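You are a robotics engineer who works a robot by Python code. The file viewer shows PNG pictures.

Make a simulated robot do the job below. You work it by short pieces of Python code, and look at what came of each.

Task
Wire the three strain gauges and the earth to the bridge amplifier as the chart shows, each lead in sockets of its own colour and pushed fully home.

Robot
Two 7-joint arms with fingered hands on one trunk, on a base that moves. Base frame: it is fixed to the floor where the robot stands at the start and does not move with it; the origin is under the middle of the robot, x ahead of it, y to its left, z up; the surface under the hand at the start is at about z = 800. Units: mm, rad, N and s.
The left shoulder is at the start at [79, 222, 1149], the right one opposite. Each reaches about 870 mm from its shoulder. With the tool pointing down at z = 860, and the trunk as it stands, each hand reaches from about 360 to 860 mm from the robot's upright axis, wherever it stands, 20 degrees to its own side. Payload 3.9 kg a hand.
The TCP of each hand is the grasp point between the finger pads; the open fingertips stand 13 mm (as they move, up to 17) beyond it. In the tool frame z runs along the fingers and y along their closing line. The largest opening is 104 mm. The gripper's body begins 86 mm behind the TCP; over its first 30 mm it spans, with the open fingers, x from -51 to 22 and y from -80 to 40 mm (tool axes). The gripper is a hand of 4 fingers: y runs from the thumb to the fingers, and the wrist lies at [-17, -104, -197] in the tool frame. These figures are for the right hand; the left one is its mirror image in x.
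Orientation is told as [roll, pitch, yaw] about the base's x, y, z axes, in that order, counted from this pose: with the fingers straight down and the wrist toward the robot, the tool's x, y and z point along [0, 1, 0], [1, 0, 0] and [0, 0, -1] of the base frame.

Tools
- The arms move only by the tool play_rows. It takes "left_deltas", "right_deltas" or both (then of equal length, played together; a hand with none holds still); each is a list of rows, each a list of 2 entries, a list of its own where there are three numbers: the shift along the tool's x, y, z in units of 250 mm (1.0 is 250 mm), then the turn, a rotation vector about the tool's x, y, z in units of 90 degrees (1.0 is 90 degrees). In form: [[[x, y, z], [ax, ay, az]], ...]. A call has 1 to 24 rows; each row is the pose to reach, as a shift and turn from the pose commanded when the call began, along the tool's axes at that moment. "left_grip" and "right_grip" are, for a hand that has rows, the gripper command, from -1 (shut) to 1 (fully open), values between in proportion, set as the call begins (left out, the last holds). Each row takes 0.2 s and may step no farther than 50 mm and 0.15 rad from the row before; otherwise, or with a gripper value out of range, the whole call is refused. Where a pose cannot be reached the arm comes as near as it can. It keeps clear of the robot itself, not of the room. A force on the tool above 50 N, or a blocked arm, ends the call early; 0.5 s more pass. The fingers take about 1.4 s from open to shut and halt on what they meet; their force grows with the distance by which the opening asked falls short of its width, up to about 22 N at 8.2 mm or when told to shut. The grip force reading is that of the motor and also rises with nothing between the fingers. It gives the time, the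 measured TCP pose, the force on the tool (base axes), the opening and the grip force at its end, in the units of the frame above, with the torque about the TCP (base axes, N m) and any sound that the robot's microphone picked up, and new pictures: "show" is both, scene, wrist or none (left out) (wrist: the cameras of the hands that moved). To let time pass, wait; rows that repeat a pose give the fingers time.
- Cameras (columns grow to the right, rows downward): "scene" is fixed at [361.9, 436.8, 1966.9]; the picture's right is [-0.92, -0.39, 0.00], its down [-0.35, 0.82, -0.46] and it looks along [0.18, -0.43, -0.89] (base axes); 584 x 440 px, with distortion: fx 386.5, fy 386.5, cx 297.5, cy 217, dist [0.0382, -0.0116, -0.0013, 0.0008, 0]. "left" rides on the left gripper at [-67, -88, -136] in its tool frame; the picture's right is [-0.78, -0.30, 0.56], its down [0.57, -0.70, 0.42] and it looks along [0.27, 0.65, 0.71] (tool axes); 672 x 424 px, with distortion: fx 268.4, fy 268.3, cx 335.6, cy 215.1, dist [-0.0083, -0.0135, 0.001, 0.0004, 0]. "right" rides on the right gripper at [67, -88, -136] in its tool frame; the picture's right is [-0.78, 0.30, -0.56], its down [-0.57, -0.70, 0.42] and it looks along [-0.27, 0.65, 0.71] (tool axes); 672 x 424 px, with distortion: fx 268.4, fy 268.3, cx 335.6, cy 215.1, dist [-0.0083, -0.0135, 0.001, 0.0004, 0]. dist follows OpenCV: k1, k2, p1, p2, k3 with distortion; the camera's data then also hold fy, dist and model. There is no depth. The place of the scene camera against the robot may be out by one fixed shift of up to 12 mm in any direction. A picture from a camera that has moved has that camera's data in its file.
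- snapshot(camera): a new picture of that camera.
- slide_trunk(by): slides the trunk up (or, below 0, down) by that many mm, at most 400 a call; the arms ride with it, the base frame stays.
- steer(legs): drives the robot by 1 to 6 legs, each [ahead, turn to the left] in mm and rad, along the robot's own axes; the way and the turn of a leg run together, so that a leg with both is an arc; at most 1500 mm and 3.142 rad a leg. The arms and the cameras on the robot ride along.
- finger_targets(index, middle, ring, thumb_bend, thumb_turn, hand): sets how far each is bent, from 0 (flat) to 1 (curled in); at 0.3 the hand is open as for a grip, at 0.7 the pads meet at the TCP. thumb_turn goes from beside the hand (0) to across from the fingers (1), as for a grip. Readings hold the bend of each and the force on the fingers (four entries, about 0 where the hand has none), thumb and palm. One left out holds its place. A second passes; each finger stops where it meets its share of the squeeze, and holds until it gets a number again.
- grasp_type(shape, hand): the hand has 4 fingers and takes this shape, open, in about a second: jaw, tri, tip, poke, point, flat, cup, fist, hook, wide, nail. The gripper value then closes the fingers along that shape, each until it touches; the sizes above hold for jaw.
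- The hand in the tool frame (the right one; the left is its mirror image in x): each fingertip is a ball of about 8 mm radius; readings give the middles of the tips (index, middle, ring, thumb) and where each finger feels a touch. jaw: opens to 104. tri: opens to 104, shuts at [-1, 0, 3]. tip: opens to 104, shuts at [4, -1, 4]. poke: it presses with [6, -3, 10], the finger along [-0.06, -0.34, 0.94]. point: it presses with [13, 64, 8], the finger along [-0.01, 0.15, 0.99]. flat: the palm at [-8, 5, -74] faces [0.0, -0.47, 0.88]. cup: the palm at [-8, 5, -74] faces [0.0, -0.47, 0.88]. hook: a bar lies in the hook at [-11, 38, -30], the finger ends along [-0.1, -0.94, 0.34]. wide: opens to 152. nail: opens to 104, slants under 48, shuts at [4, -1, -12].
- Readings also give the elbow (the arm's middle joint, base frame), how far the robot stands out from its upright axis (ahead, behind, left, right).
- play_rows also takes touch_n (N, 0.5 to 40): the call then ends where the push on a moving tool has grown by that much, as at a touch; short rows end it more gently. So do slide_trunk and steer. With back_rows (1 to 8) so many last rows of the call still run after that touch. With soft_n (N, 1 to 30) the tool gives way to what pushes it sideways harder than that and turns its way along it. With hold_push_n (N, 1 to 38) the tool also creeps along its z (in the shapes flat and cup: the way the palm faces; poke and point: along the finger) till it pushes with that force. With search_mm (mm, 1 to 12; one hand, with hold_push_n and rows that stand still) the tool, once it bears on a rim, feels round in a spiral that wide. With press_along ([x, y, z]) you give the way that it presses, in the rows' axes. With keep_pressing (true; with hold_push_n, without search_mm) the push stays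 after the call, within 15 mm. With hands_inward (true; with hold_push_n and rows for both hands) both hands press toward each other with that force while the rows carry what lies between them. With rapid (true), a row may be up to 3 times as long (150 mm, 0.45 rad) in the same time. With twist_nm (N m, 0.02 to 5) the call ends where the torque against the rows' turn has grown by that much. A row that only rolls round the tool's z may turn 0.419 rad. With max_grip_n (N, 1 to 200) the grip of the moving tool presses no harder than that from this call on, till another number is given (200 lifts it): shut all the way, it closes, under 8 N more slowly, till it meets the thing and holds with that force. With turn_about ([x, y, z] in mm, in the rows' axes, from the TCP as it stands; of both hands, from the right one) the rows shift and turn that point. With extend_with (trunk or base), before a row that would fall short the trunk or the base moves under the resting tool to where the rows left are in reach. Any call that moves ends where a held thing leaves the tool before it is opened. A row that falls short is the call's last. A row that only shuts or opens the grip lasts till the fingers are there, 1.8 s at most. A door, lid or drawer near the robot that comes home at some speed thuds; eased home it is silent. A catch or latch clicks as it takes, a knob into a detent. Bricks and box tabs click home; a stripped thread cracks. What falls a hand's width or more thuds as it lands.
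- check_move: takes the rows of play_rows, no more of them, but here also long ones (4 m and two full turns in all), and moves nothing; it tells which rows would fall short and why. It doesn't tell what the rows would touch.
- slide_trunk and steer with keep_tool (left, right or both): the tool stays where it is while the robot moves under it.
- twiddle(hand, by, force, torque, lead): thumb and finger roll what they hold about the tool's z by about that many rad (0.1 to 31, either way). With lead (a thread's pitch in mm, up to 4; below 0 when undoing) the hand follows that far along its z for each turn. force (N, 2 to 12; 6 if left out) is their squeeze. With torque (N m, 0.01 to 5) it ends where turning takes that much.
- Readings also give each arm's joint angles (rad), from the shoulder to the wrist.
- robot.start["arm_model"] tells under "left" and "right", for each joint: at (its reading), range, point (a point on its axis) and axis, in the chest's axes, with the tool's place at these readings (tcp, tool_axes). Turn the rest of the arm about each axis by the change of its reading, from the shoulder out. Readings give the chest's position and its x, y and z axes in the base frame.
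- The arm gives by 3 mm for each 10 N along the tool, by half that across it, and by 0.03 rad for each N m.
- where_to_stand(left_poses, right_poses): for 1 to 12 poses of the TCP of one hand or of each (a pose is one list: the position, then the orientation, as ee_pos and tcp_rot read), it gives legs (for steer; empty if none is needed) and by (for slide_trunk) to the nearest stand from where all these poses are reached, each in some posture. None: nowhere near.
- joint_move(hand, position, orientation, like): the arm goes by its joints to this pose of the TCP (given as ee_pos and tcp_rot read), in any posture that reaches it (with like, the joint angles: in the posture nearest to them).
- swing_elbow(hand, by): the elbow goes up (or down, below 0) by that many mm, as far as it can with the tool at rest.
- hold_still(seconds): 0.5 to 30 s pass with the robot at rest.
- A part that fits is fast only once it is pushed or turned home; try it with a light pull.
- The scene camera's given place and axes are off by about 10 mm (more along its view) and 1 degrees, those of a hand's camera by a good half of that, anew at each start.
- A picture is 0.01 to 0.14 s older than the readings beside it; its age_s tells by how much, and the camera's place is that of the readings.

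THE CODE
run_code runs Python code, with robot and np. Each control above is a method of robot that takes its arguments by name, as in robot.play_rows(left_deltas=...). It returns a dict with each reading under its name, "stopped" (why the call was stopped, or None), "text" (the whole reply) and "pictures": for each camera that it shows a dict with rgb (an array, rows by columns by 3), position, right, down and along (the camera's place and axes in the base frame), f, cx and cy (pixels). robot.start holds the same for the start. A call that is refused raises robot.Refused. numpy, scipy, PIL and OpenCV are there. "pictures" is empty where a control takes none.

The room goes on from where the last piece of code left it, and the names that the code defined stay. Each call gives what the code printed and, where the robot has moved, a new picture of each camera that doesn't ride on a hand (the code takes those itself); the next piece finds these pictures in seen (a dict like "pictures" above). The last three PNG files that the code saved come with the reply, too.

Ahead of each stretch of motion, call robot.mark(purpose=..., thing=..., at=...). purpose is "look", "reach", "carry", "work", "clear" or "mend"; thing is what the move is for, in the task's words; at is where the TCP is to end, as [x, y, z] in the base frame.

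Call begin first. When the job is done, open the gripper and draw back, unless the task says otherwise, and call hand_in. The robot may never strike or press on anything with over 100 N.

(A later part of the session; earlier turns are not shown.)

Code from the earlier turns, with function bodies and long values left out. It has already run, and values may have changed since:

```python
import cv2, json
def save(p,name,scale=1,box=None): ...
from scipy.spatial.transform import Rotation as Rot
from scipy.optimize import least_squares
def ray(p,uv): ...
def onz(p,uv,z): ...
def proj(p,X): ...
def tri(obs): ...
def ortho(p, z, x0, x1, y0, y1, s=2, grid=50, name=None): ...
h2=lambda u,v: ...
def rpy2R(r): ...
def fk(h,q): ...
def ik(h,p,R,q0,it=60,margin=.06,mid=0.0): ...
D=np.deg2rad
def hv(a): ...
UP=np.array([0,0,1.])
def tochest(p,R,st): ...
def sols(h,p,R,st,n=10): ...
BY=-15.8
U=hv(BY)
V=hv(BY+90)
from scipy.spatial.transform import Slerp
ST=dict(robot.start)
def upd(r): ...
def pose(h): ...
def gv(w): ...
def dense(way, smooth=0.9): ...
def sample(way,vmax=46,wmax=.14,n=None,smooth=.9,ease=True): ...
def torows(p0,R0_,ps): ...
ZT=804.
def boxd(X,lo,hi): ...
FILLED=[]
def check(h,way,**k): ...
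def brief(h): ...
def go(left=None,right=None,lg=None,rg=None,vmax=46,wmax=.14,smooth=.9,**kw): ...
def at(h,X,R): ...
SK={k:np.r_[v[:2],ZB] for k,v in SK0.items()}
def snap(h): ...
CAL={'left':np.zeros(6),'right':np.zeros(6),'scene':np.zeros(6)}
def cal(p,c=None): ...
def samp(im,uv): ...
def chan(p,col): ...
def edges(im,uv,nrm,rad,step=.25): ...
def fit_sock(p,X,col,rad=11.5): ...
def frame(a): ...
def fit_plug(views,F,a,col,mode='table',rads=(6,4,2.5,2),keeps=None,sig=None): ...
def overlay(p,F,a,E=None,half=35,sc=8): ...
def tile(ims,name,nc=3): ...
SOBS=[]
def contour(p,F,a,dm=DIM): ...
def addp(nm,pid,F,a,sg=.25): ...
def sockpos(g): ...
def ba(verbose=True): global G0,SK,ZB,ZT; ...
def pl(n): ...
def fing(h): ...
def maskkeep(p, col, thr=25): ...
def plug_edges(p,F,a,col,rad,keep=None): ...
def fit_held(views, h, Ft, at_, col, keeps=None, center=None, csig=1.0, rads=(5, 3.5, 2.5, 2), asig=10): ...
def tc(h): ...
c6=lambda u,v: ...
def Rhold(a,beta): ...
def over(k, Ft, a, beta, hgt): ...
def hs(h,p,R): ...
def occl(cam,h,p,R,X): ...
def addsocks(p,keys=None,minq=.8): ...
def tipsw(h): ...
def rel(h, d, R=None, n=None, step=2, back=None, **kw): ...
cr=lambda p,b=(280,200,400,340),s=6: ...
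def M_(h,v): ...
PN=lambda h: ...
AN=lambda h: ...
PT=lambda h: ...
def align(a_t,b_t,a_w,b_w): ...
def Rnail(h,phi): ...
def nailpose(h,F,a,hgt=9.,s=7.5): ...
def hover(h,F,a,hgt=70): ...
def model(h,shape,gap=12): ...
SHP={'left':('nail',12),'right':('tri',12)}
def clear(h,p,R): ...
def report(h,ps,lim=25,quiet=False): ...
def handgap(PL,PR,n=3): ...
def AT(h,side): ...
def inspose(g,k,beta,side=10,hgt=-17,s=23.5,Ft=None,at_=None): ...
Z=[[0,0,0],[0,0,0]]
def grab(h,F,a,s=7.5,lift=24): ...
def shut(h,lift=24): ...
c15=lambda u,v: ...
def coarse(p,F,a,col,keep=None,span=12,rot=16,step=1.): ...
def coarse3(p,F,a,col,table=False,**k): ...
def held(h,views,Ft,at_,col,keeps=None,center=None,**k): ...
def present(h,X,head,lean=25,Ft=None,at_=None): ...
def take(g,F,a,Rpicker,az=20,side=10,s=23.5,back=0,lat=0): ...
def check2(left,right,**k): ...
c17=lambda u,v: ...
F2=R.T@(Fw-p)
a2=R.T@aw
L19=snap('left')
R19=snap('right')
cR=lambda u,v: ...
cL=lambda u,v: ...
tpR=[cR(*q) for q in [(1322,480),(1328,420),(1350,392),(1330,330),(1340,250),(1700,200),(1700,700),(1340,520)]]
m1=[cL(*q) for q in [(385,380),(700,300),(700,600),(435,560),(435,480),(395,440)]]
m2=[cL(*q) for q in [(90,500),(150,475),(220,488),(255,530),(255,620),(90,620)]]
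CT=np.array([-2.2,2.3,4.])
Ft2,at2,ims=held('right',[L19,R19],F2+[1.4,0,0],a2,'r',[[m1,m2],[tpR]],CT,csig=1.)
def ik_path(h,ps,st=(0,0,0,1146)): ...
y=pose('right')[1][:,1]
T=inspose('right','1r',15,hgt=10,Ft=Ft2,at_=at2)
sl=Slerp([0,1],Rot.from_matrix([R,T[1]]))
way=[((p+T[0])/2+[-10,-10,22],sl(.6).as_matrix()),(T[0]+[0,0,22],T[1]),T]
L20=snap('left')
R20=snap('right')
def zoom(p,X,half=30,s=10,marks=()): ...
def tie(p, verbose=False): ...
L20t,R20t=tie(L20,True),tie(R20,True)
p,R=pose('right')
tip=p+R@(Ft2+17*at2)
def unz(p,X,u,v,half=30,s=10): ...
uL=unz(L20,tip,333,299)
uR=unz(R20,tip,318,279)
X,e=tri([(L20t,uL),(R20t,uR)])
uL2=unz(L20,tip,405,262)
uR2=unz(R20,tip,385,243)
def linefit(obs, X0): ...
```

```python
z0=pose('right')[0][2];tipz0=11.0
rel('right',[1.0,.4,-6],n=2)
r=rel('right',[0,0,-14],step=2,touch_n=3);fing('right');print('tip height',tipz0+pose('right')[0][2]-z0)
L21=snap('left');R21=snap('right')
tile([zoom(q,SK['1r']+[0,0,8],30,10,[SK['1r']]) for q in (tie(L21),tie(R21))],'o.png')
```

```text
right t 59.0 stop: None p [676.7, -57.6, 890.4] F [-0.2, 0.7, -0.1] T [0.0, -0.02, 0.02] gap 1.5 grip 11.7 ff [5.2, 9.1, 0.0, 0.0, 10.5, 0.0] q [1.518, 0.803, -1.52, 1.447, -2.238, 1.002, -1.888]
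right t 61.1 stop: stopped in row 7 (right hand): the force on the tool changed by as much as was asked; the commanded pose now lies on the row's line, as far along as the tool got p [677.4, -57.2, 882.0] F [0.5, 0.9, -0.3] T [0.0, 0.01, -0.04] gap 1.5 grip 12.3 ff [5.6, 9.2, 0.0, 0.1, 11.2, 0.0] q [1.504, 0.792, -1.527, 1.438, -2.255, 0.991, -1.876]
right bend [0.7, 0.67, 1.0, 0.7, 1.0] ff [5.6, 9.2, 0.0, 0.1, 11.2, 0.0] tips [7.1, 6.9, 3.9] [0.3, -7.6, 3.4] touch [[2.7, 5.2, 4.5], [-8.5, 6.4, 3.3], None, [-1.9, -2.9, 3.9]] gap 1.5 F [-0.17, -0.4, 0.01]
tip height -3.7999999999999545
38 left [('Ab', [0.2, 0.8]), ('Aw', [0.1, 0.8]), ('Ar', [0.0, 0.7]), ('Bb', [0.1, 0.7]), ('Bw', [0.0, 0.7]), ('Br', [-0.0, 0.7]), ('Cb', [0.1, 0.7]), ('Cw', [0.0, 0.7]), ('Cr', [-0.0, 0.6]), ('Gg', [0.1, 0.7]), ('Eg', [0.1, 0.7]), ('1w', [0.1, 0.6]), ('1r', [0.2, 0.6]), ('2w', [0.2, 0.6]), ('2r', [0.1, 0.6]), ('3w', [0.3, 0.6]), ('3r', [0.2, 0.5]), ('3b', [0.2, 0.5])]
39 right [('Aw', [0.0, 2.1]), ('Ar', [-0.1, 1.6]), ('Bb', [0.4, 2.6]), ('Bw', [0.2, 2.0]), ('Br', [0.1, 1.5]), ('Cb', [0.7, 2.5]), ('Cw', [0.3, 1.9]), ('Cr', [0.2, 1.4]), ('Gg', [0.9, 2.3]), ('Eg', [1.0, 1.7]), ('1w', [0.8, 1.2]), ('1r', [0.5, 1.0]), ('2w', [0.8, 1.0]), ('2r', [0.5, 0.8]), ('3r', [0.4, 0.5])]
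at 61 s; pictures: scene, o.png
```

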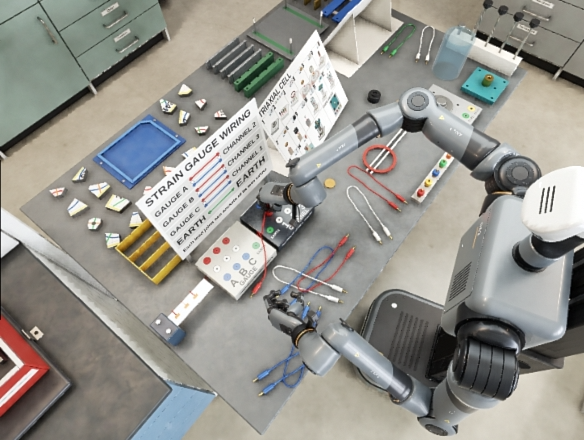

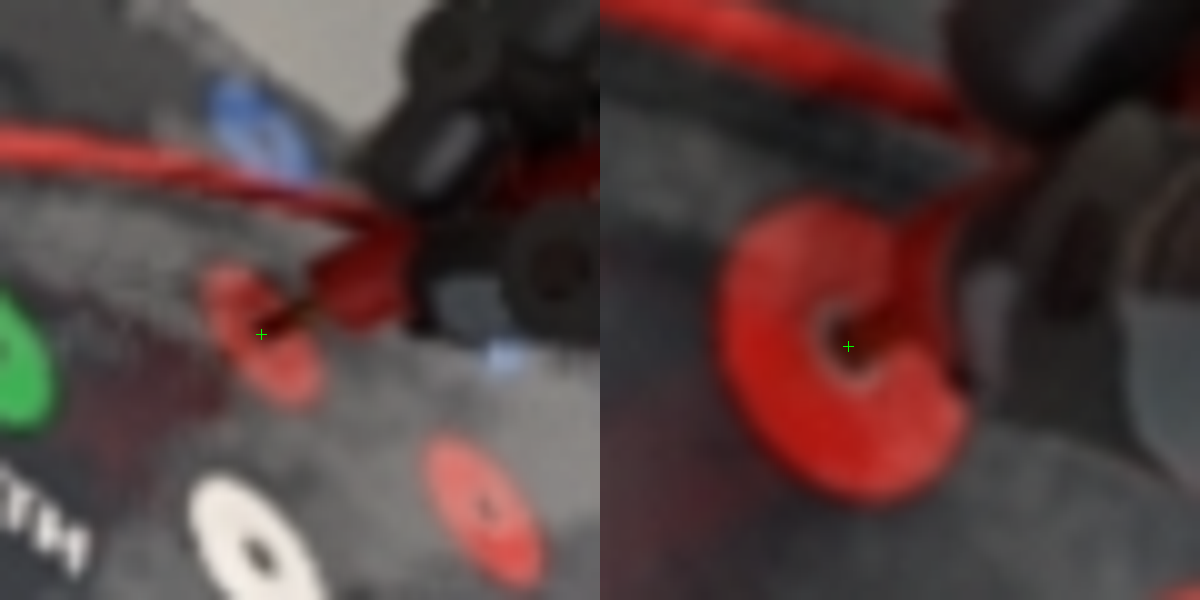

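```python
robot.mark(purpose='work',thing='red lead, first plug',at=(pose('right')[0]-[0,0,13]).tolist())
r=rel('right',[0,0,-18],step=2,touch_n=11);fing('right');print('tip height',tipz0+pose('right')[0][2]-z0);print(r['text'])
L22=snap('left');R22=snap('right')
tile([zoom(q,SK['1r']+[0,0,8],30,10,[SK['1r']]) for q in (tie(L22),tie(R22))],'o.png')
```

```text
right t 63.5 stop: stopped in row 9 (right hand): the force on the tool changed by as much as was asked; the commanded pose now lies on the row's line, as far along as the tool got p [677.2, -57.0, 871.0] F [-1.8, 1.4, 0.5] T [0.0, -0.01, 0.01] gap 1.4 grip 12.8 ff [6.5, 9.1, 0.1, 0.1, 12.2, 0.1] q [1.492, 0.782, -1.534, 1.435, -2.281, 0.981, -1.854]
right bend [0.7, 0.67, 1.0, 0.7, 1.0] ff [6.5, 9.1, 0.1, 0.1, 12.2, 0.1] tips [7.1, 6.9, 3.9] [0.3, -7.6, 3.4] touch [[3.9, 5.0, 4.3], [-7.8, 6.3, 4.4], None, [-0.6, -4.3, 4.0]] gap 1.4 F [-0.17, -0.4, 0.01]
tip height -14.799999999999955
time_s: 63.5
left_ee_pos: [514.4, 175.1, 905.6]
left_tcp_rot: [-1.068, 0.229, 0.389]
left_contact_force: [-0.6, -0.8, -0.4]
left_wrist_torque: [-0.02, 0.0, 0.0]
left_finger_gap: 24.2
left_grip_force: 0.1
left_shape: nail
left_bend: [0.71, 0.93, 0.95, 0.5, 1.0]
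left_finger forces: [0.0, 0.1, 0.0, 0.0, 0.0, 0.1]
left_fingertips: [[-8.5, 18.9, -11.3], [11.4, -3.8, -45.0], [29.8, -6.9, -54.1], [-1.0, -21.0, -13.0]]
left_joint angles: [-0.164, 0.255, -0.003, 2.332, 0.674, -1.173, 1.096]
left_elbow: [46.5, 297.1, 863.1]
right_ee_pos: [677.2, -57.0, 871.0]
right_tcp_rot: [-0.046, -0.165, -0.013]
right_contact_force: [-1.8, 1.4, 0.5]
right_wrist_torque: [0.0, -0.01, 0.01]
right_finger_gap: 1.4
right_grip_force: 12.8
right_shape: tri
right_bend: [0.7, 0.67, 1.0, 0.7, 1.0]
right_finger forces: [6.5, 9.1, 0.1, 0.1, 12.2, 0.1]
right_fingertips: [[7.1, 6.9, 3.9], [-10.9, 11.3, 5.4], [-30.4, -3.7, -64.8], [0.3, -7.6, 3.4]]
right_touch: [[3.9, 5.0, 4.3], [-7.8, 6.3, 4.4], -, [-0.6, -4.3, 4.0]]
right_joint angles: [1.492, 0.782, -1.534, 1.435, -2.281, 0.981, -1.854]
right_elbow: [359.7, -325.2, 1175.4]
right joints allow a turn about the tool's z of: [1.745, -0.524]
trunk travel left (down, up): [-597.0, 343.0]
robot x, y, heading: [1.1, -2.3, -0.001]
stands out: [723.0, 235.0, 357.0, 402.0]
chest position: [-0.1, 1.2, 1144.4]
chest axes: [[1.0, 0.0001, 0.0002], [-0.0001, 1.0, -0.0004], [-0.0002, 0.0004, 1.0]]
stopped in row 9 (right hand): the force on the tool changed by as much as was asked; the commanded pose now lies on the row's line, as far along as the tool got
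40 left [('Ab', [0.2, 0.8]), ('Aw', [0.2, 0.8]), ('Ar', [0.1, 0.7]), ('Bb', [0.1, 0.7]), ('Bw', [0.1, 0.7]), ('Br', [0.0, 0.6]), ('Cb', [0.1, 0.8]), ('Cw', [0.1, 0.7]), ('Cr', [0.0, 0.6]), ('Gg', [0.2, 0.7]), ('Eg', [0.2, 0.7]), ('1w', [0.2, 0.7]), ('1r', [0.2, 0.7]), ('2w', [0.3, 0.6]), ('2r', [0.2, 0.6]), ('3w', [0.3, 0.7]), ('3r', [0.3, 0.6]), ('3b', [0.3, 0.6])]
41 right [('Aw', [-0.6, 0.3]), ('Ar', [-0.6, 0.2]), ('Bb', [-0.8, 0.3]), ('Bw', [-0.9, 0.2]), ('Br', [-0.8, 0.1]), ('Cb', [-1.1, 0.1]), ('Cw', [-1.0, 0.2]), ('Cr', [-0.9, 0.1]), ('Eg', [-1.2, 0.1]), ('1w', [-1.3, 0.1]), ('2w', [-1.3, 0.2]), ('2r', [-1.1, 0.1]), ('3r', [-1.1, 0.1])]
at 63 s; pictures: scene, o.png
```

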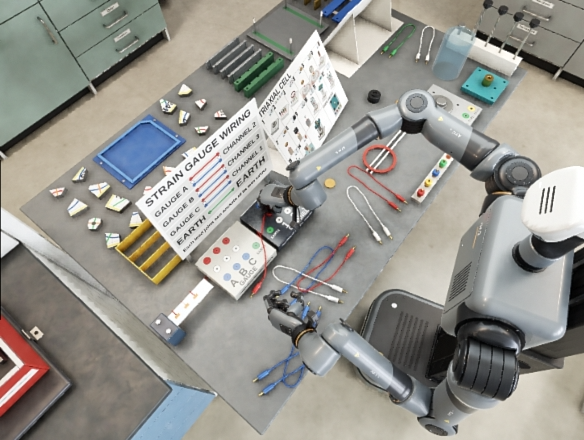

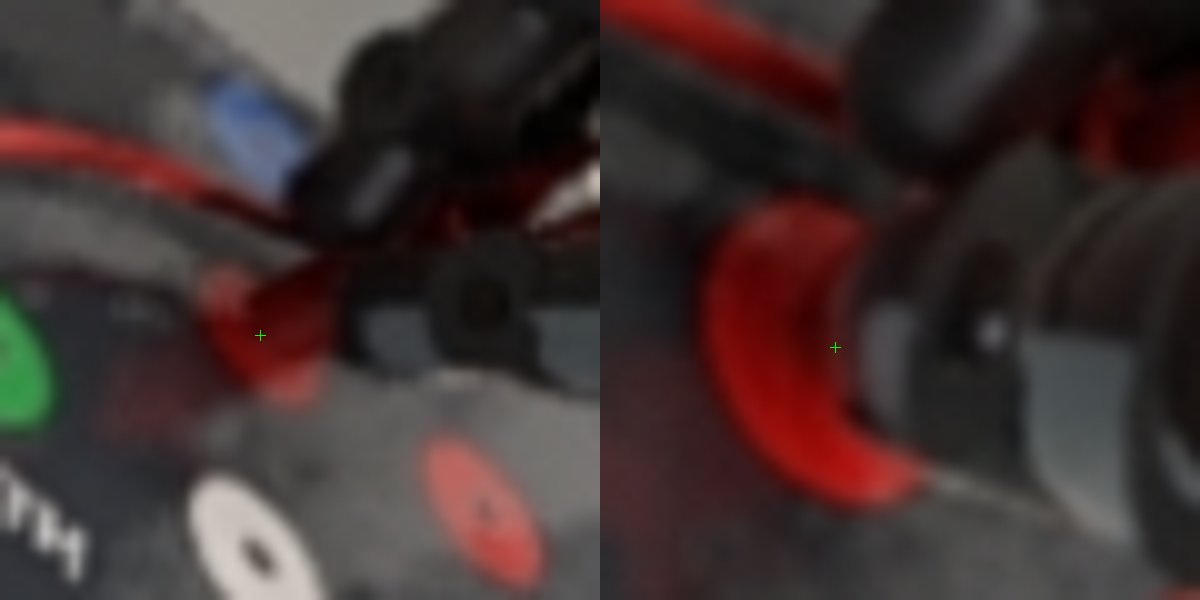

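```python
r=upd(robot.play_rows(right_deltas=[Z]*5,hold_push_n=14,press_along=(pose('right')[1].T@-UP).tolist()));brief('right');fing('right');print('tip height',tipz0+pose('right')[0][2]-z0,ST['right_mean force']);print(r['text'][-300:])
L23=snap('left');R23=snap('right')
tile([zoom(q,SK['1r']+[0,0,8],30,10,[SK['1r']]) for q in (cal(L23),cal(R23))],'o.png')
```

```text
right t 64.9 stop: None p [676.7, -56.4, 868.1] F [-2.5, 0.2, 11.9] T [-0.02, -0.03, 0.02] gap 1.8 grip 12.1 ff [6.5, 10.6, 0.1, 0.0, 14.9, 0.0] q [1.484, 0.775, -1.538, 1.429, -2.3, 0.972, -1.841]
right bend [0.7, 0.67, 1.0, 0.71, 1.0] ff [6.5, 10.6, 0.1, 0.0, 14.9, 0.0] tips [7.1, 6.9, 3.9] [0.9, -8.0, 2.3] touch [[3.2, 5.6, 3.1], [-7.5, 7.1, 3.1], None, [-0.7, -3.6, 4.2]] gap 1.8 F [-2.15, 0.92, 9.37]
tip height -17.699999999999932 [-2.15, 0.92, 9.37]
 about the tool's z of: [1.745, -0.698]
trunk travel left (down, up): [-597.0, 343.0]
robot x, y, heading: [1.1, -2.3, -0.001]
stands out: [723.0, 235.0, 357.0, 401.0]
chest position: [-1.9, 1.2, 1144.2]
chest axes: [[1.0, -0.0001, 0.0023], [0.0001, 1.0, -0.0004], [-0.0023, 0.0004, 1.0]]
heard: snap
at 65 s; pictures: scene, o.png
```

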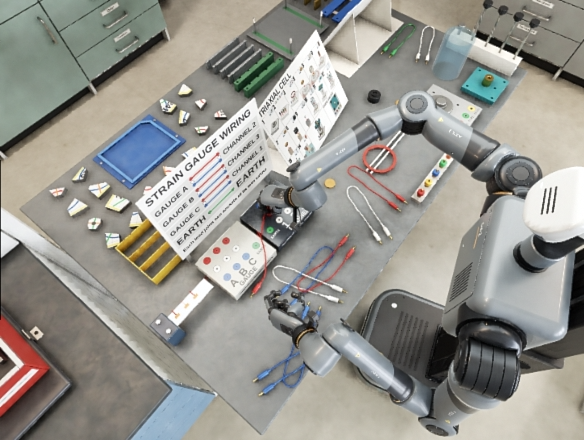

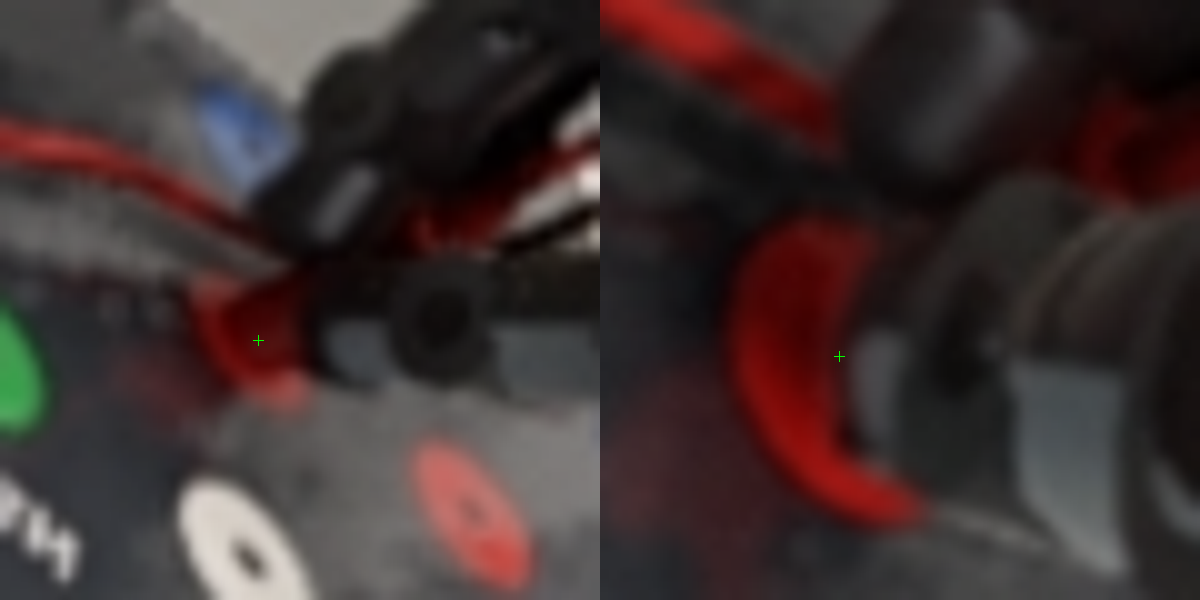

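```python
def pull(h,d=5.):
    u=(pose(h)[1].T@UP/250);z=pose(h)[0][2]
    r=upd(robot.play_rows(**{h+'_deltas':[[(u*d*f).tolist(),[0,0,0]] for f in (.6,1,1,1,1)]}));print('pull: rose',round(pose(h)[0][2]-z,1),'F',ST[h+'_mean force'],[l for l in r['text'].split('\n') if 'heard' in l])
pull('right',5)
```

```text
pull: rose 0.4 F [-1.69, 1.43, 6.04] []
at 66 s; pictures: scene
```

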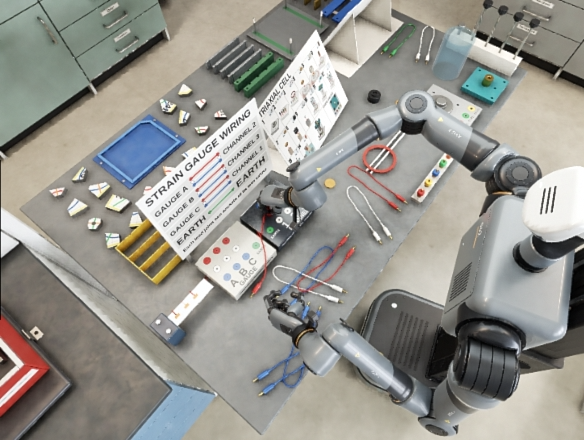

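```python
pull('right',6.5);print('tip height',tipz0+pose('right')[0][2]-z0)
```

```text
pull: rose 1.4 F [-1.32, 2.11, -2.42] []
tip height -15.899999999999977
at 67 s; pictures: scene
```

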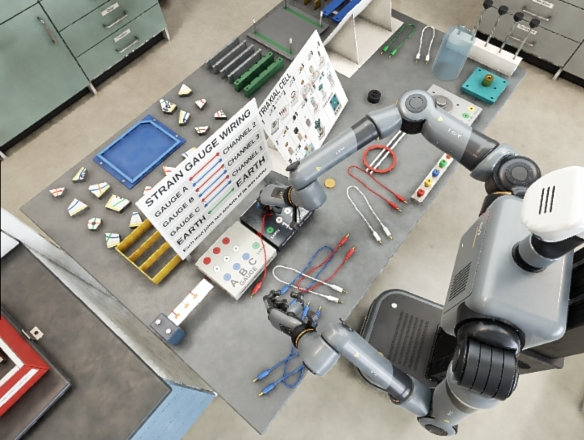

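```python
FILLED.append('1r');p,R=pose('right')
robot.mark(purpose='clear',thing='red lead, first plug',at=(p+[-30,0,90]).tolist())
r=upd(robot.play_rows(right_deltas=[Z],right_grip=gv(24)));fing('right')
go(right=[(p+[0,0,45],R),(p+[-50,0,100],R)],vmax=40)
L24=snap('left');R24=snap('right');S24=snap('scene')
save(R24,'r.png',2);ortho(S24,ZT+6,400,800,-150,350,3,50,'s.png')
tile([zoom(q,SK['1r']+[0,0,15],40,8,[SK['1r'],SK['1r']+[0,0,30]]) for q in (tie(L24),tie(R24))],'o.png')
```

```text
right bend [0.6, 0.6, 0.95, 0.6, 1.0] ff [0.1, 0.0, 0.0, 0.0, 0.0, 0.0] tips [9.5, 20.0, 4.2] [0.0, -20.9, 2.1] touch [[3.3, 5.2, 3.1], [-7.7, 8.4, 3.4], None, [-0.8, -3.2, 4.2]] gap 23.5 F [-0.54, 1.04, -1.11]
right t 69.5 stop: None p [626.6, -55.9, 970.2] F [-0.4, 0.4, -0.1] T [0.0, 0.03, 0.0] gap 24.1 grip 0.1 ff [0.1, 0.1, 0.0, 0.0, 0.0, 0.1] q [1.632, 0.958, -1.466, 1.695, -2.14, 1.155, -1.874]
   err [0.9 1.1 0.3] [-0.17  0.17 -0.08]
44 left [('Ab', [0.1, -0.4]), ('Aw', [0.1, -0.3]), ('Ar', [0.0, -0.3]), ('Bb', [-0.0, -0.5]), ('Bw', [-0.1, -0.4]), ('Br', [-0.1, -0.3]), ('Cb', [-0.1, -0.4]), ('Cw', [-0.1, -0.4]), ('Cr', [-0.1, -0.4]), ('Gg', [-0.1, -0.5]), ('Eg', [-0.2, -0.5]), ('1w', [-0.3, -0.6]), ('2w', [-0.2, -0.5]), ('2r', [-0.2, -0.4]), ('3w', [-0.1, -0.4]), ('3r', [-0.1, -0.4]), ('3b', [-0.2, -0.5])]
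45 right [('Ab', [1.5, 1.1]), ('Aw', [1.2, 1.0]), ('Ar', [1.0, 0.9]), ('Bb', [1.4, 0.9]), ('Bw', [1.0, 0.8]), ('Br', [0.8, 0.7]), ('Cb', [1.2, 0.7]), ('Cw', [1.0, 0.7]), ('Cr', [0.7, 0.6]), ('Gg', [1.0, 0.7]), ('Eg', [0.8, 0.3]), ('1w', [0.7, 0.2]), ('2w', [0.5, 0.1]), ('2r', [0.3, 0.1]), ('2b', [0.3, -0.0]), ('3w', [0.5, 0.0]), ('3r', [0.3, 0.1])]
at 69 s; pictures: scene, r.png, s.png, o.png
```

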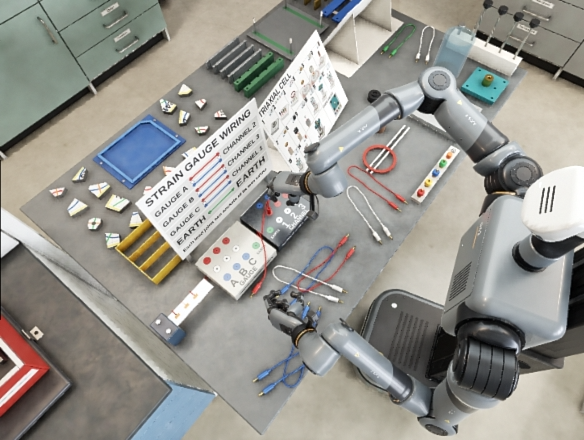

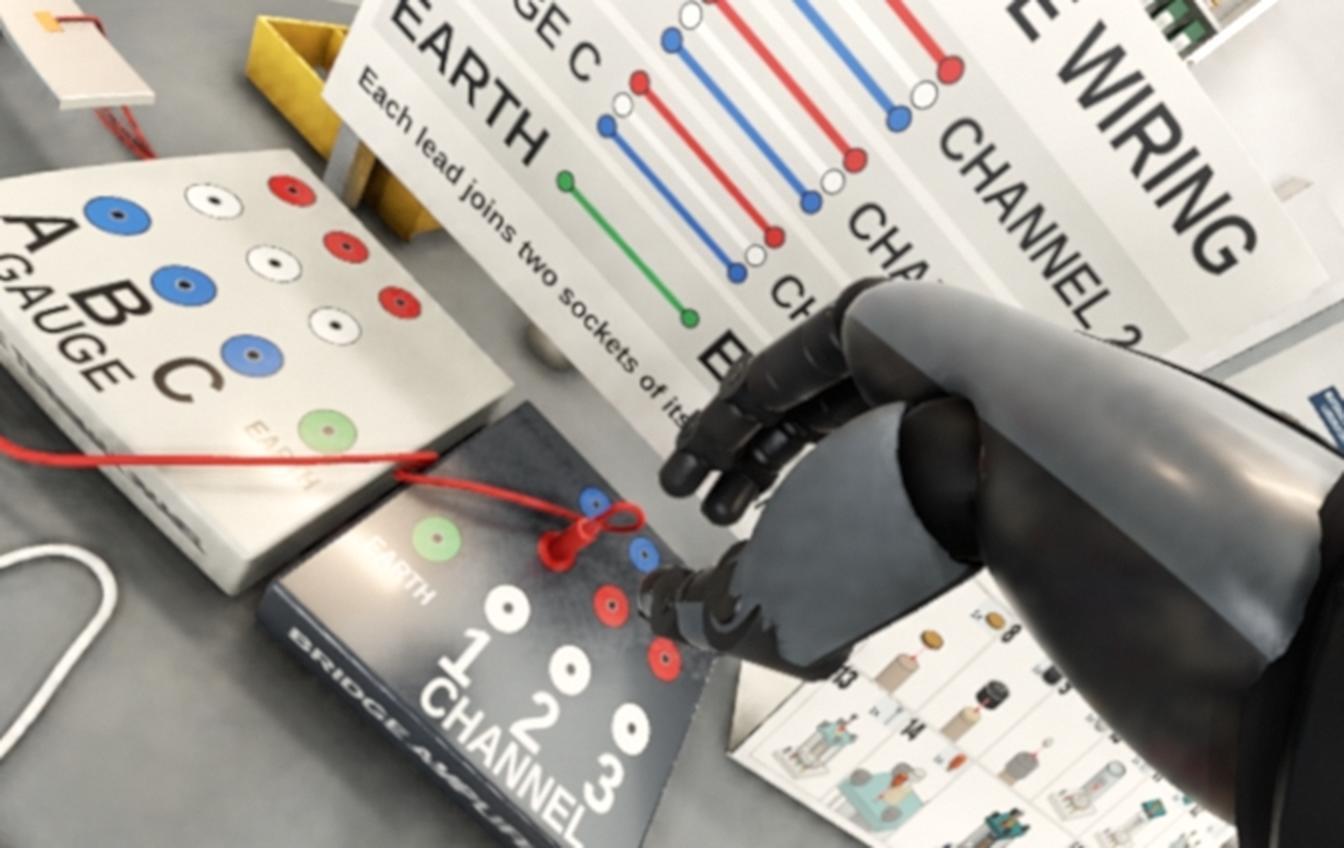

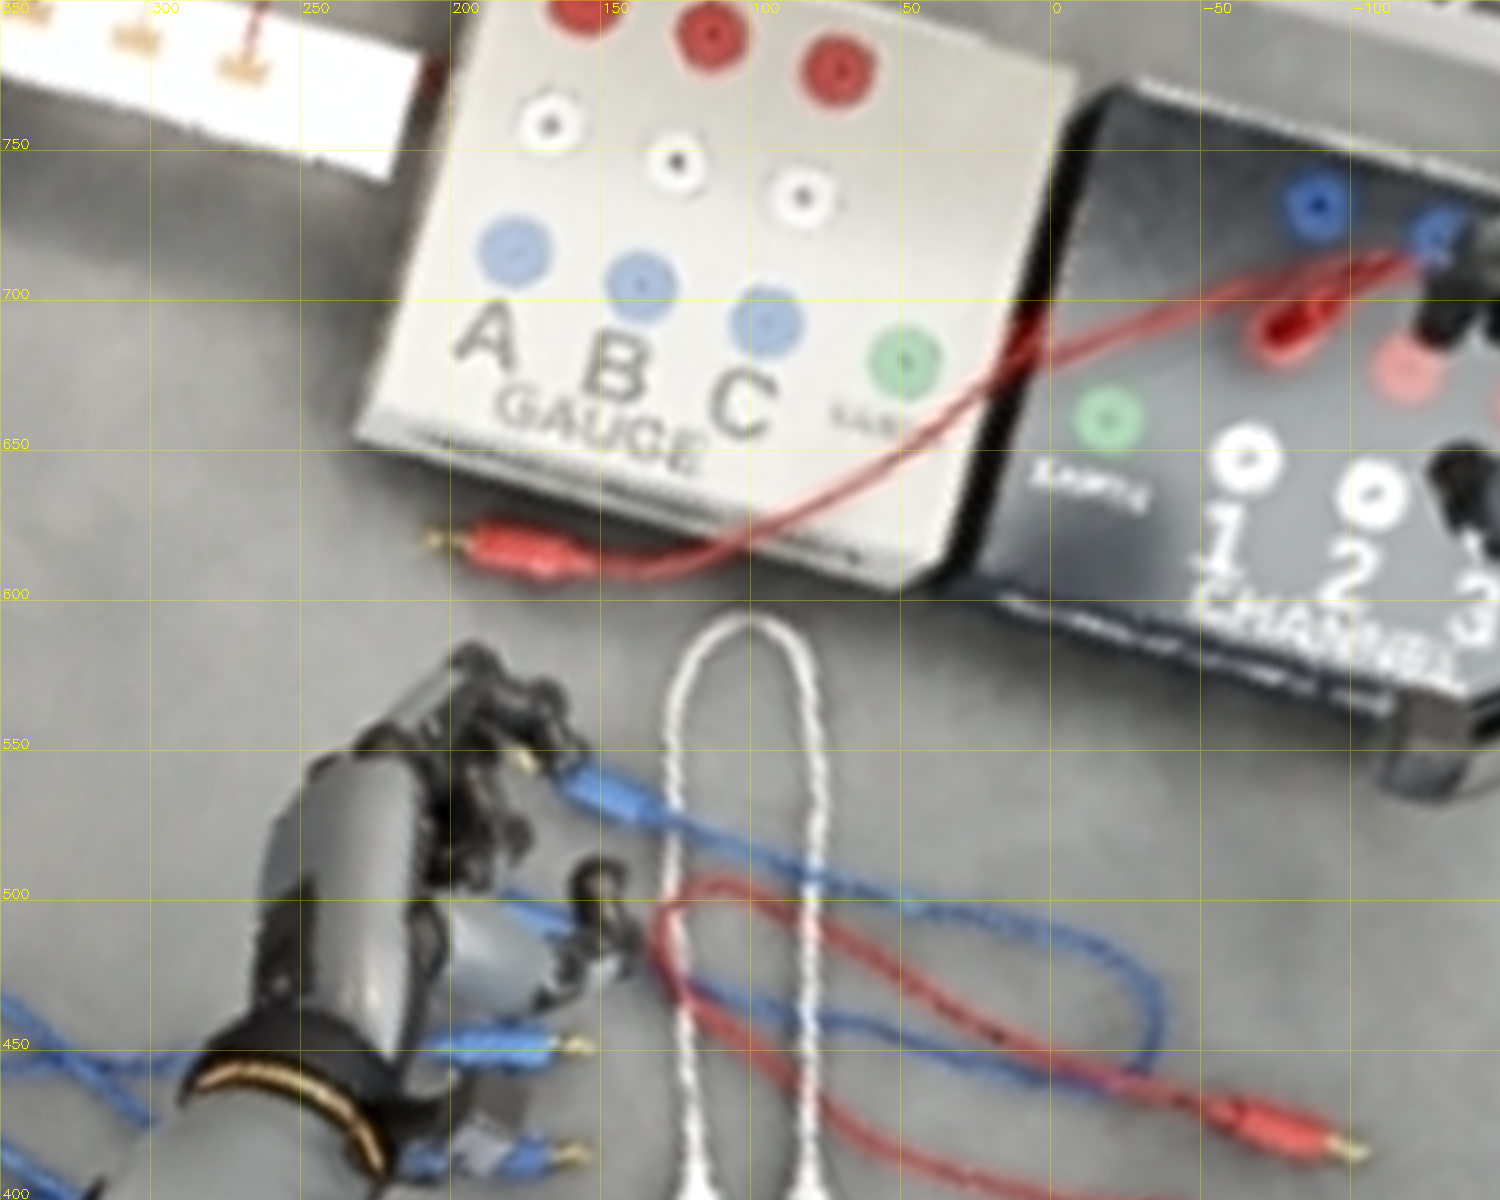

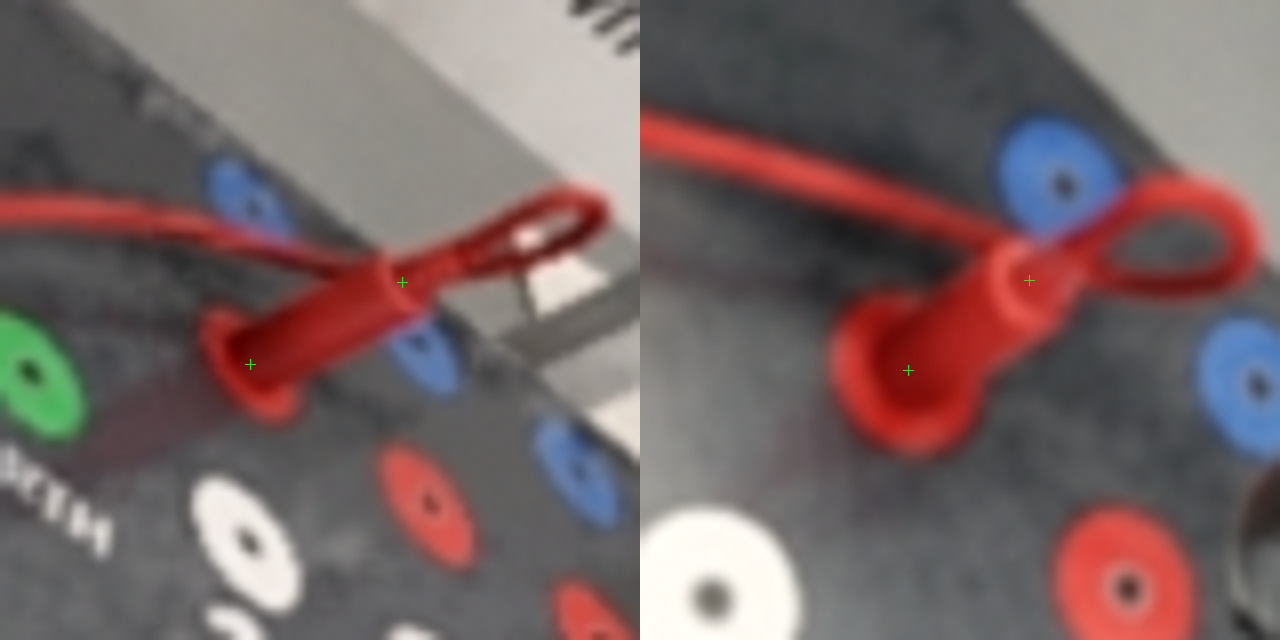

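```python
S24=cal(S24);F,a=coarse3(S24,np.array([620,193,ZT+6]),hv(80),'r',table=True,span=3);F,a,q,E=fit_plug([S24],F,a,'r',rads=(2,1.5));print(F,a,q,F@U,F@V,(F-30*a)@U)
Rs_=rpy2R([0,0,D(BY)]);ti=np.array([-12.2,57,3]);X=(F-17*a)@V*V+557*U
T=(np.r_[X[:2],ZT+10]-Rs_@ti,Rs_);Hh=(T[0]+[0,0,62]-8*U,Rs_)
SHP['left']=('nail',24);check('left',[Hh])
robot.mark(purpose='mend',thing='red lead, second plug (too near the box)',at=T[0].tolist())
r=go(left=[Hh],lg=1);fing('left')
L25=snap('left');save(L25,'l.png',2)
F1,a1=coarse3(L25,F,a,'r');F1,a1,q,E=fit_plug([L25,S24],F1,a1,'r',mode='free');print(F1,a1,q,F1@U,(F1-30*a1)@U);tile([overlay(L25,F1,a1,E[0],45,7),overlay(S24,F1,a1,E[1],18,16)],'o.png')
```

```text
[619.47 191.79 805.17] [0.18 0.98 0.  ] 1.0 543.8394763548299 353.2128739122885 546.7804929826219
left 11 rows {}
every row is in reach
left fingertips at the last pose, as now bent (base frame): [[584.0, 188.0, 886.0], [567.0, 213.0, 921.0], [569.0, 232.0, 929.0], [547.0, 206.0, 888.0]]
left t 72.0 stop: None p [569.0, 201.2, 874.2] F [0.5, 0.6, -0.2] T [0.0, 0.01, 0.0] gap 102.6 grip 0.0 ff [0.0, 0.0, 0.0, 0.0, 0.1, 0.0] q [0.314, 0.731, -0.372, 2.08, 0.59, -1.375, 0.447]
   err [ 0.7  -0.17  0.03] [ 0.08 -0.14  0.22]
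left bend [0.31, 0.93, 0.95, 0.29, 0.98] ff [0.0, 0.0, 0.0, 0.0, 0.1, 0.0] tips [-11.6, 57.0, 2.9] [0.4, -61.0, 1.3] touch [[-5.2, 1.2, -7.3], None, None, [-1.8, -7.3, -9.7]] gap 102.6 F [-0.06, -0.1, -0.11]
[619.04 191.93 804.76] [ 0.24  0.93 -0.28] 0.97 543.3963329414878 543.9069969608679
at 72 s; pictures: scene, l.png, o.png
```

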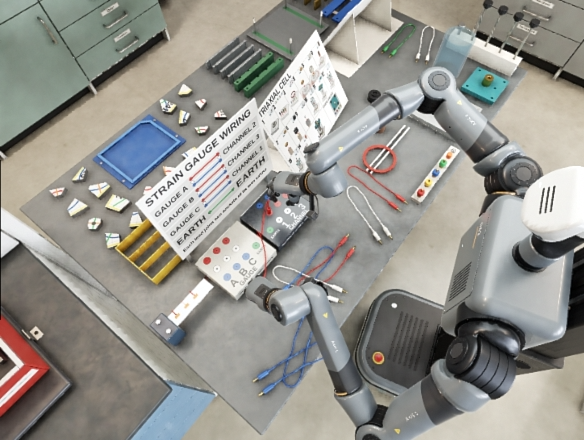

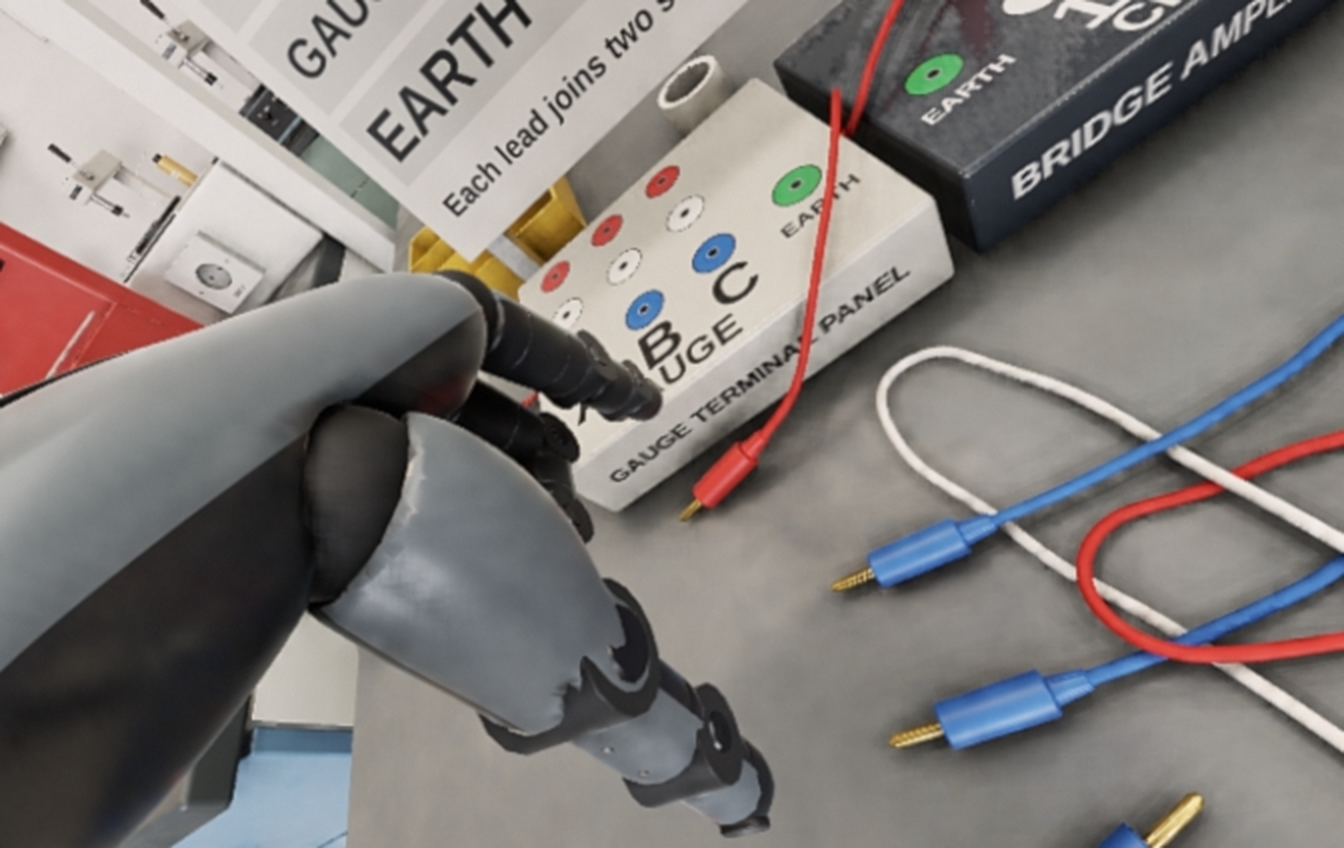

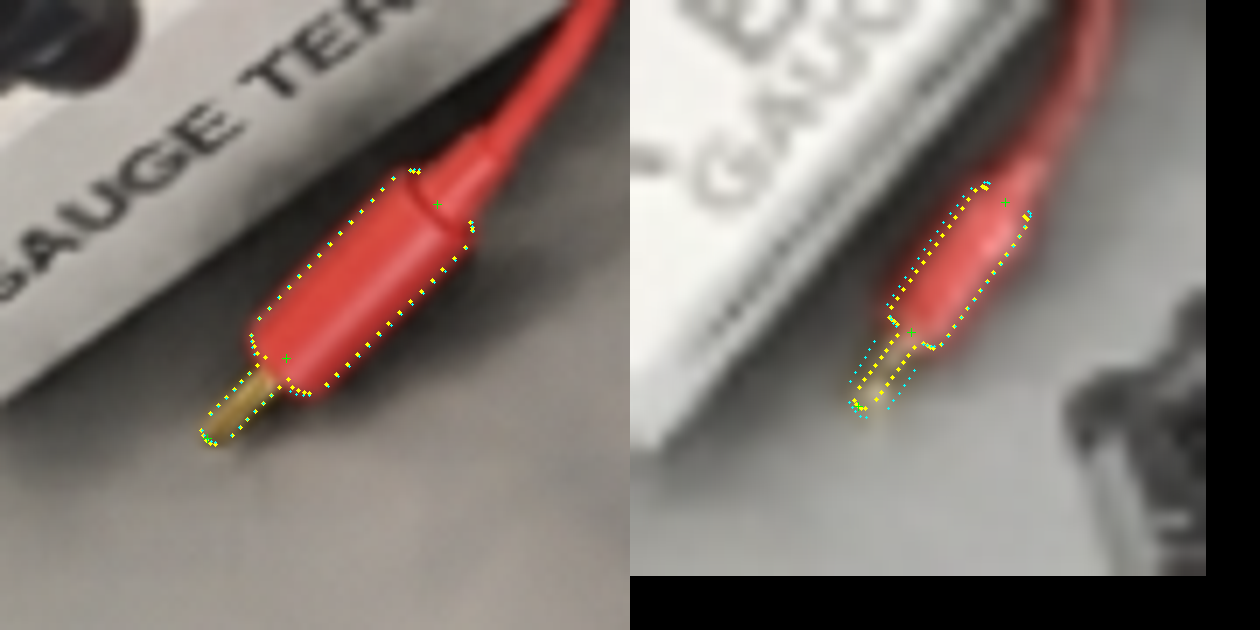

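```python
ti=np.array([-12,57.2,3]);X=(F1-15*a1)@V*V+556.5*U
T=(np.r_[X[:2],ZT+10]-Rs_@ti,Rs_)
go(left=[(T[0]+[0,0,32],Rs_),(T[0]+[0,0,14],Rs_)],vmax=25,smooth=.4);print(tipsw('left')[0]@U,tipsw('left'))
p=pose('left')[0]
r=go(left=[(T[0],Rs_),(T[0]-46*U,Rs_)],vmax=8,smooth=.3,touch_n=5);fing('left')
L26=snap('left');save(L26,'l.png',2)
```

```text
left t 72.9 stop: None p [574.2, 201.8, 827.7] F [0.0, 0.7, -0.3] T [-0.02, -0.01, -0.03] gap 102.6 grip 0.0 ff [0.0, 0.1, 0.1, 0.0, 0.1, 0.0] q [0.274, 0.703, -0.422, 1.997, 0.536, -1.26, 0.419]
   err [-1.76  0.16  1.53] [-0.17  0.05 -0.53]
554.4497469424598 (array([625.64, 174.63, 824.83]), array([515.77, 219.33, 826.4 ]))
left t 75.6 stop: None p [532.5, 213.3, 810.7] F [0.5, 0.7, 0.6] T [0.0, -0.04, 0.02] gap 102.7 grip 0.1 ff [0.0, 0.0, 0.1, 0.1, 0.0, 0.1] q [0.113, 0.744, -0.391, 2.121, 0.492, -1.232, 0.436]
   err [ 0.8  -0.86 -1.47] [-0.11  0.03  0.33]
left bend [0.31, 0.93, 0.95, 0.29, 0.98] ff [0.0, 0.0, 0.1, 0.1, 0.0, 0.1] tips [-12.2, 58.1, 3.7] [0.4, -61.0, 1.3] touch [[-5.2, 1.2, -7.3], None, None, [-1.8, -7.3, -9.7]] gap 102.7 F [-0.06, -0.1, -0.11]
at 76 s; pictures: scene, l.png
```

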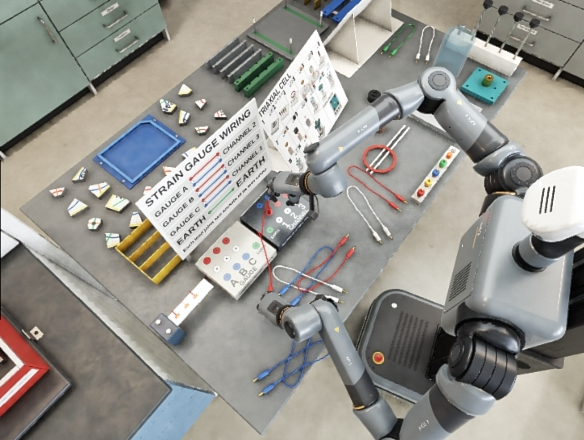

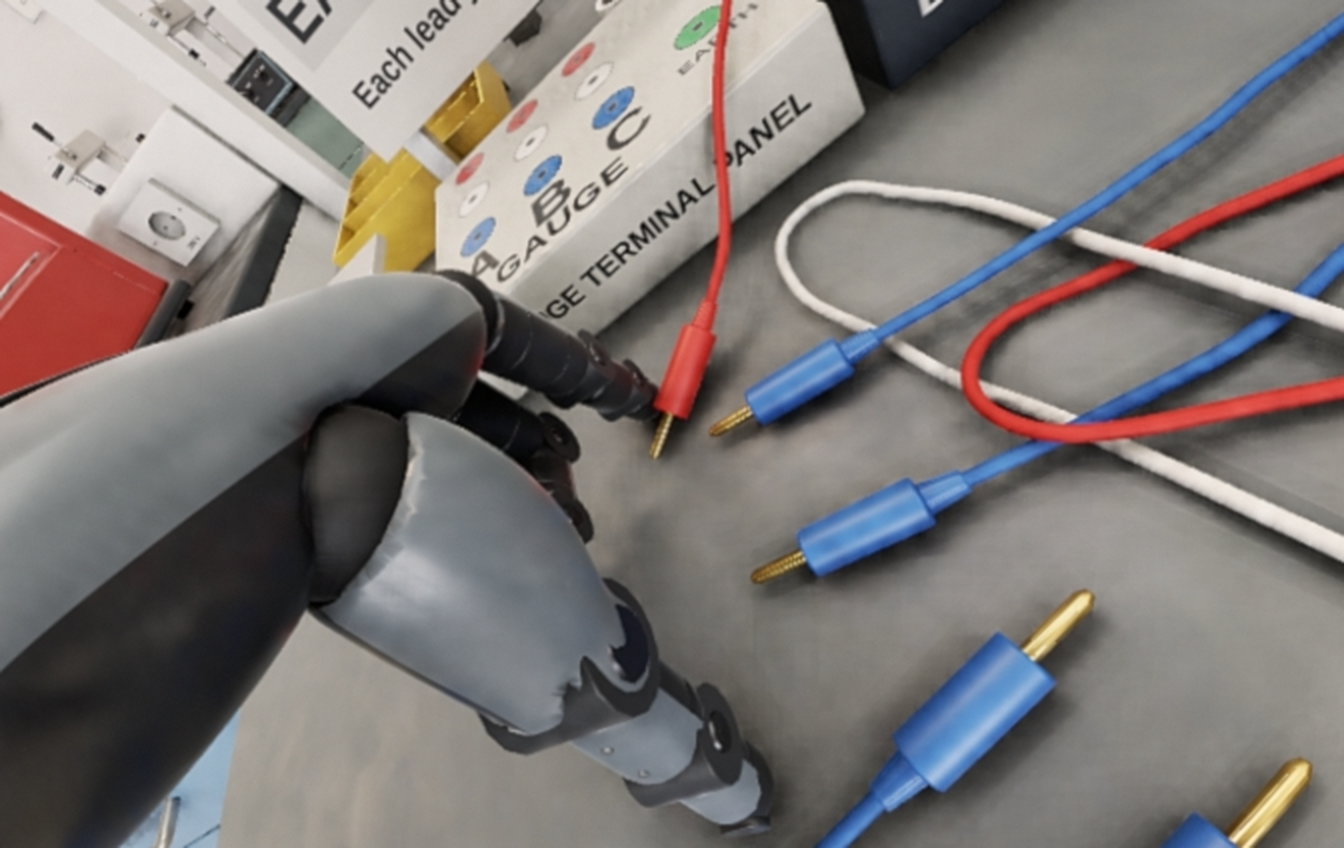

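```python
Fq=onz(L26,h2(672,412),ZT+5);Rq=onz(L26,h2(699,330),ZT+12);a=(Fq-Rq)/np.linalg.norm(Fq-Rq)
F,a,q,E=fit_plug([L26],Fq,a,'r',mode='free',sig=[4,4,1,4,4]);print(F,a,q,np.rad2deg(np.arctan2(a[1],a[0])))
p,R=pose('left');Hh=hover('left',F,a,62);way=[(p+[0,0,30]+4*U,R),Hh];check('left',way);report('left',[nailpose('left',F,a)])
robot.mark(purpose='reach',thing='red lead, second plug',at=nailpose('left',F,a)[0].tolist())
go(left=[(p+[0,0,22]+4*U,R)],vmax=25)
go(left=[Hh],lg=gv(22),vmax=20,wmax=.08);fing('left')
L27=snap('left');S27=snap('scene');R27=snap('right');save(L27,'l.png',2)
F1,a1=coarse3(L27,F,a,'r');F1,a1,q,E=fit_plug([L27,L26],F1,a1,'r',mode='free',sig=[4,4,1.5,4,4]);print(F1,a1,q);tile([overlay(L27,F1,a1,E[0],45,7),overlay(L26,F1,a1,E[1],45,7)],'o.png')
```

```text
[566.73 184.44 807.91] [-0.37  0.91 -0.16] 0.98 112.20152493857097
left 8 rows {}
every row is in reach
left fingertips at the last pose, as now bent (base frame): [[603.0, 208.0, 847.0], [539.0, 193.0, 896.0], [526.0, 208.0, 904.0], [497.0, 153.0, 849.0]]
left 1 rows {'table': (1.0, 'itip', 0)}
left t 76.2 stop: None p [533.7, 214.1, 833.9] F [-0.5, 0.3, -0.1] T [0.01, 0.02, 0.0] gap 102.7 grip 0.0 ff [0.0, 0.0, 0.1, 0.0, 0.0, 0.1] q [0.147, 0.754, -0.368, 2.15, 0.527, -1.286, 0.443]
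   err [-2.65  1.89  1.2 ] [0. 0. 0.]
left t 79.0 stop: None p [550.3, 183.7, 847.1] F [-0.1, 0.8, 0.4] T [-0.01, 0.0, 0.03] gap 21.6 grip 0.0 ff [0.0, 0.0, 0.0, 0.1, 0.0, 0.1] q [0.335, 0.429, -0.553, 1.983, -0.065, -1.794, 1.189]
   err [ 2.15 -2.25 -1.87] [ 0.26  0.24 -0.08]
left bend [0.72, 0.93, 0.95, 0.5, 1.0] ff [0.0, 0.0, 0.0, 0.1, 0.0, 0.1] tips [-8.9, 17.6, -11.4] [0.0, -19.1, -13.4] touch [[-5.2, 1.2, -7.3], None, None, [-1.8, -7.3, -9.7]] gap 21.6 F [-0.06, -0.1, -0.11]
[568.08 184.28 806.51] [-0.19  0.92 -0.34] 0.81
at 79 s; pictures: scene, l.png, o.png
```

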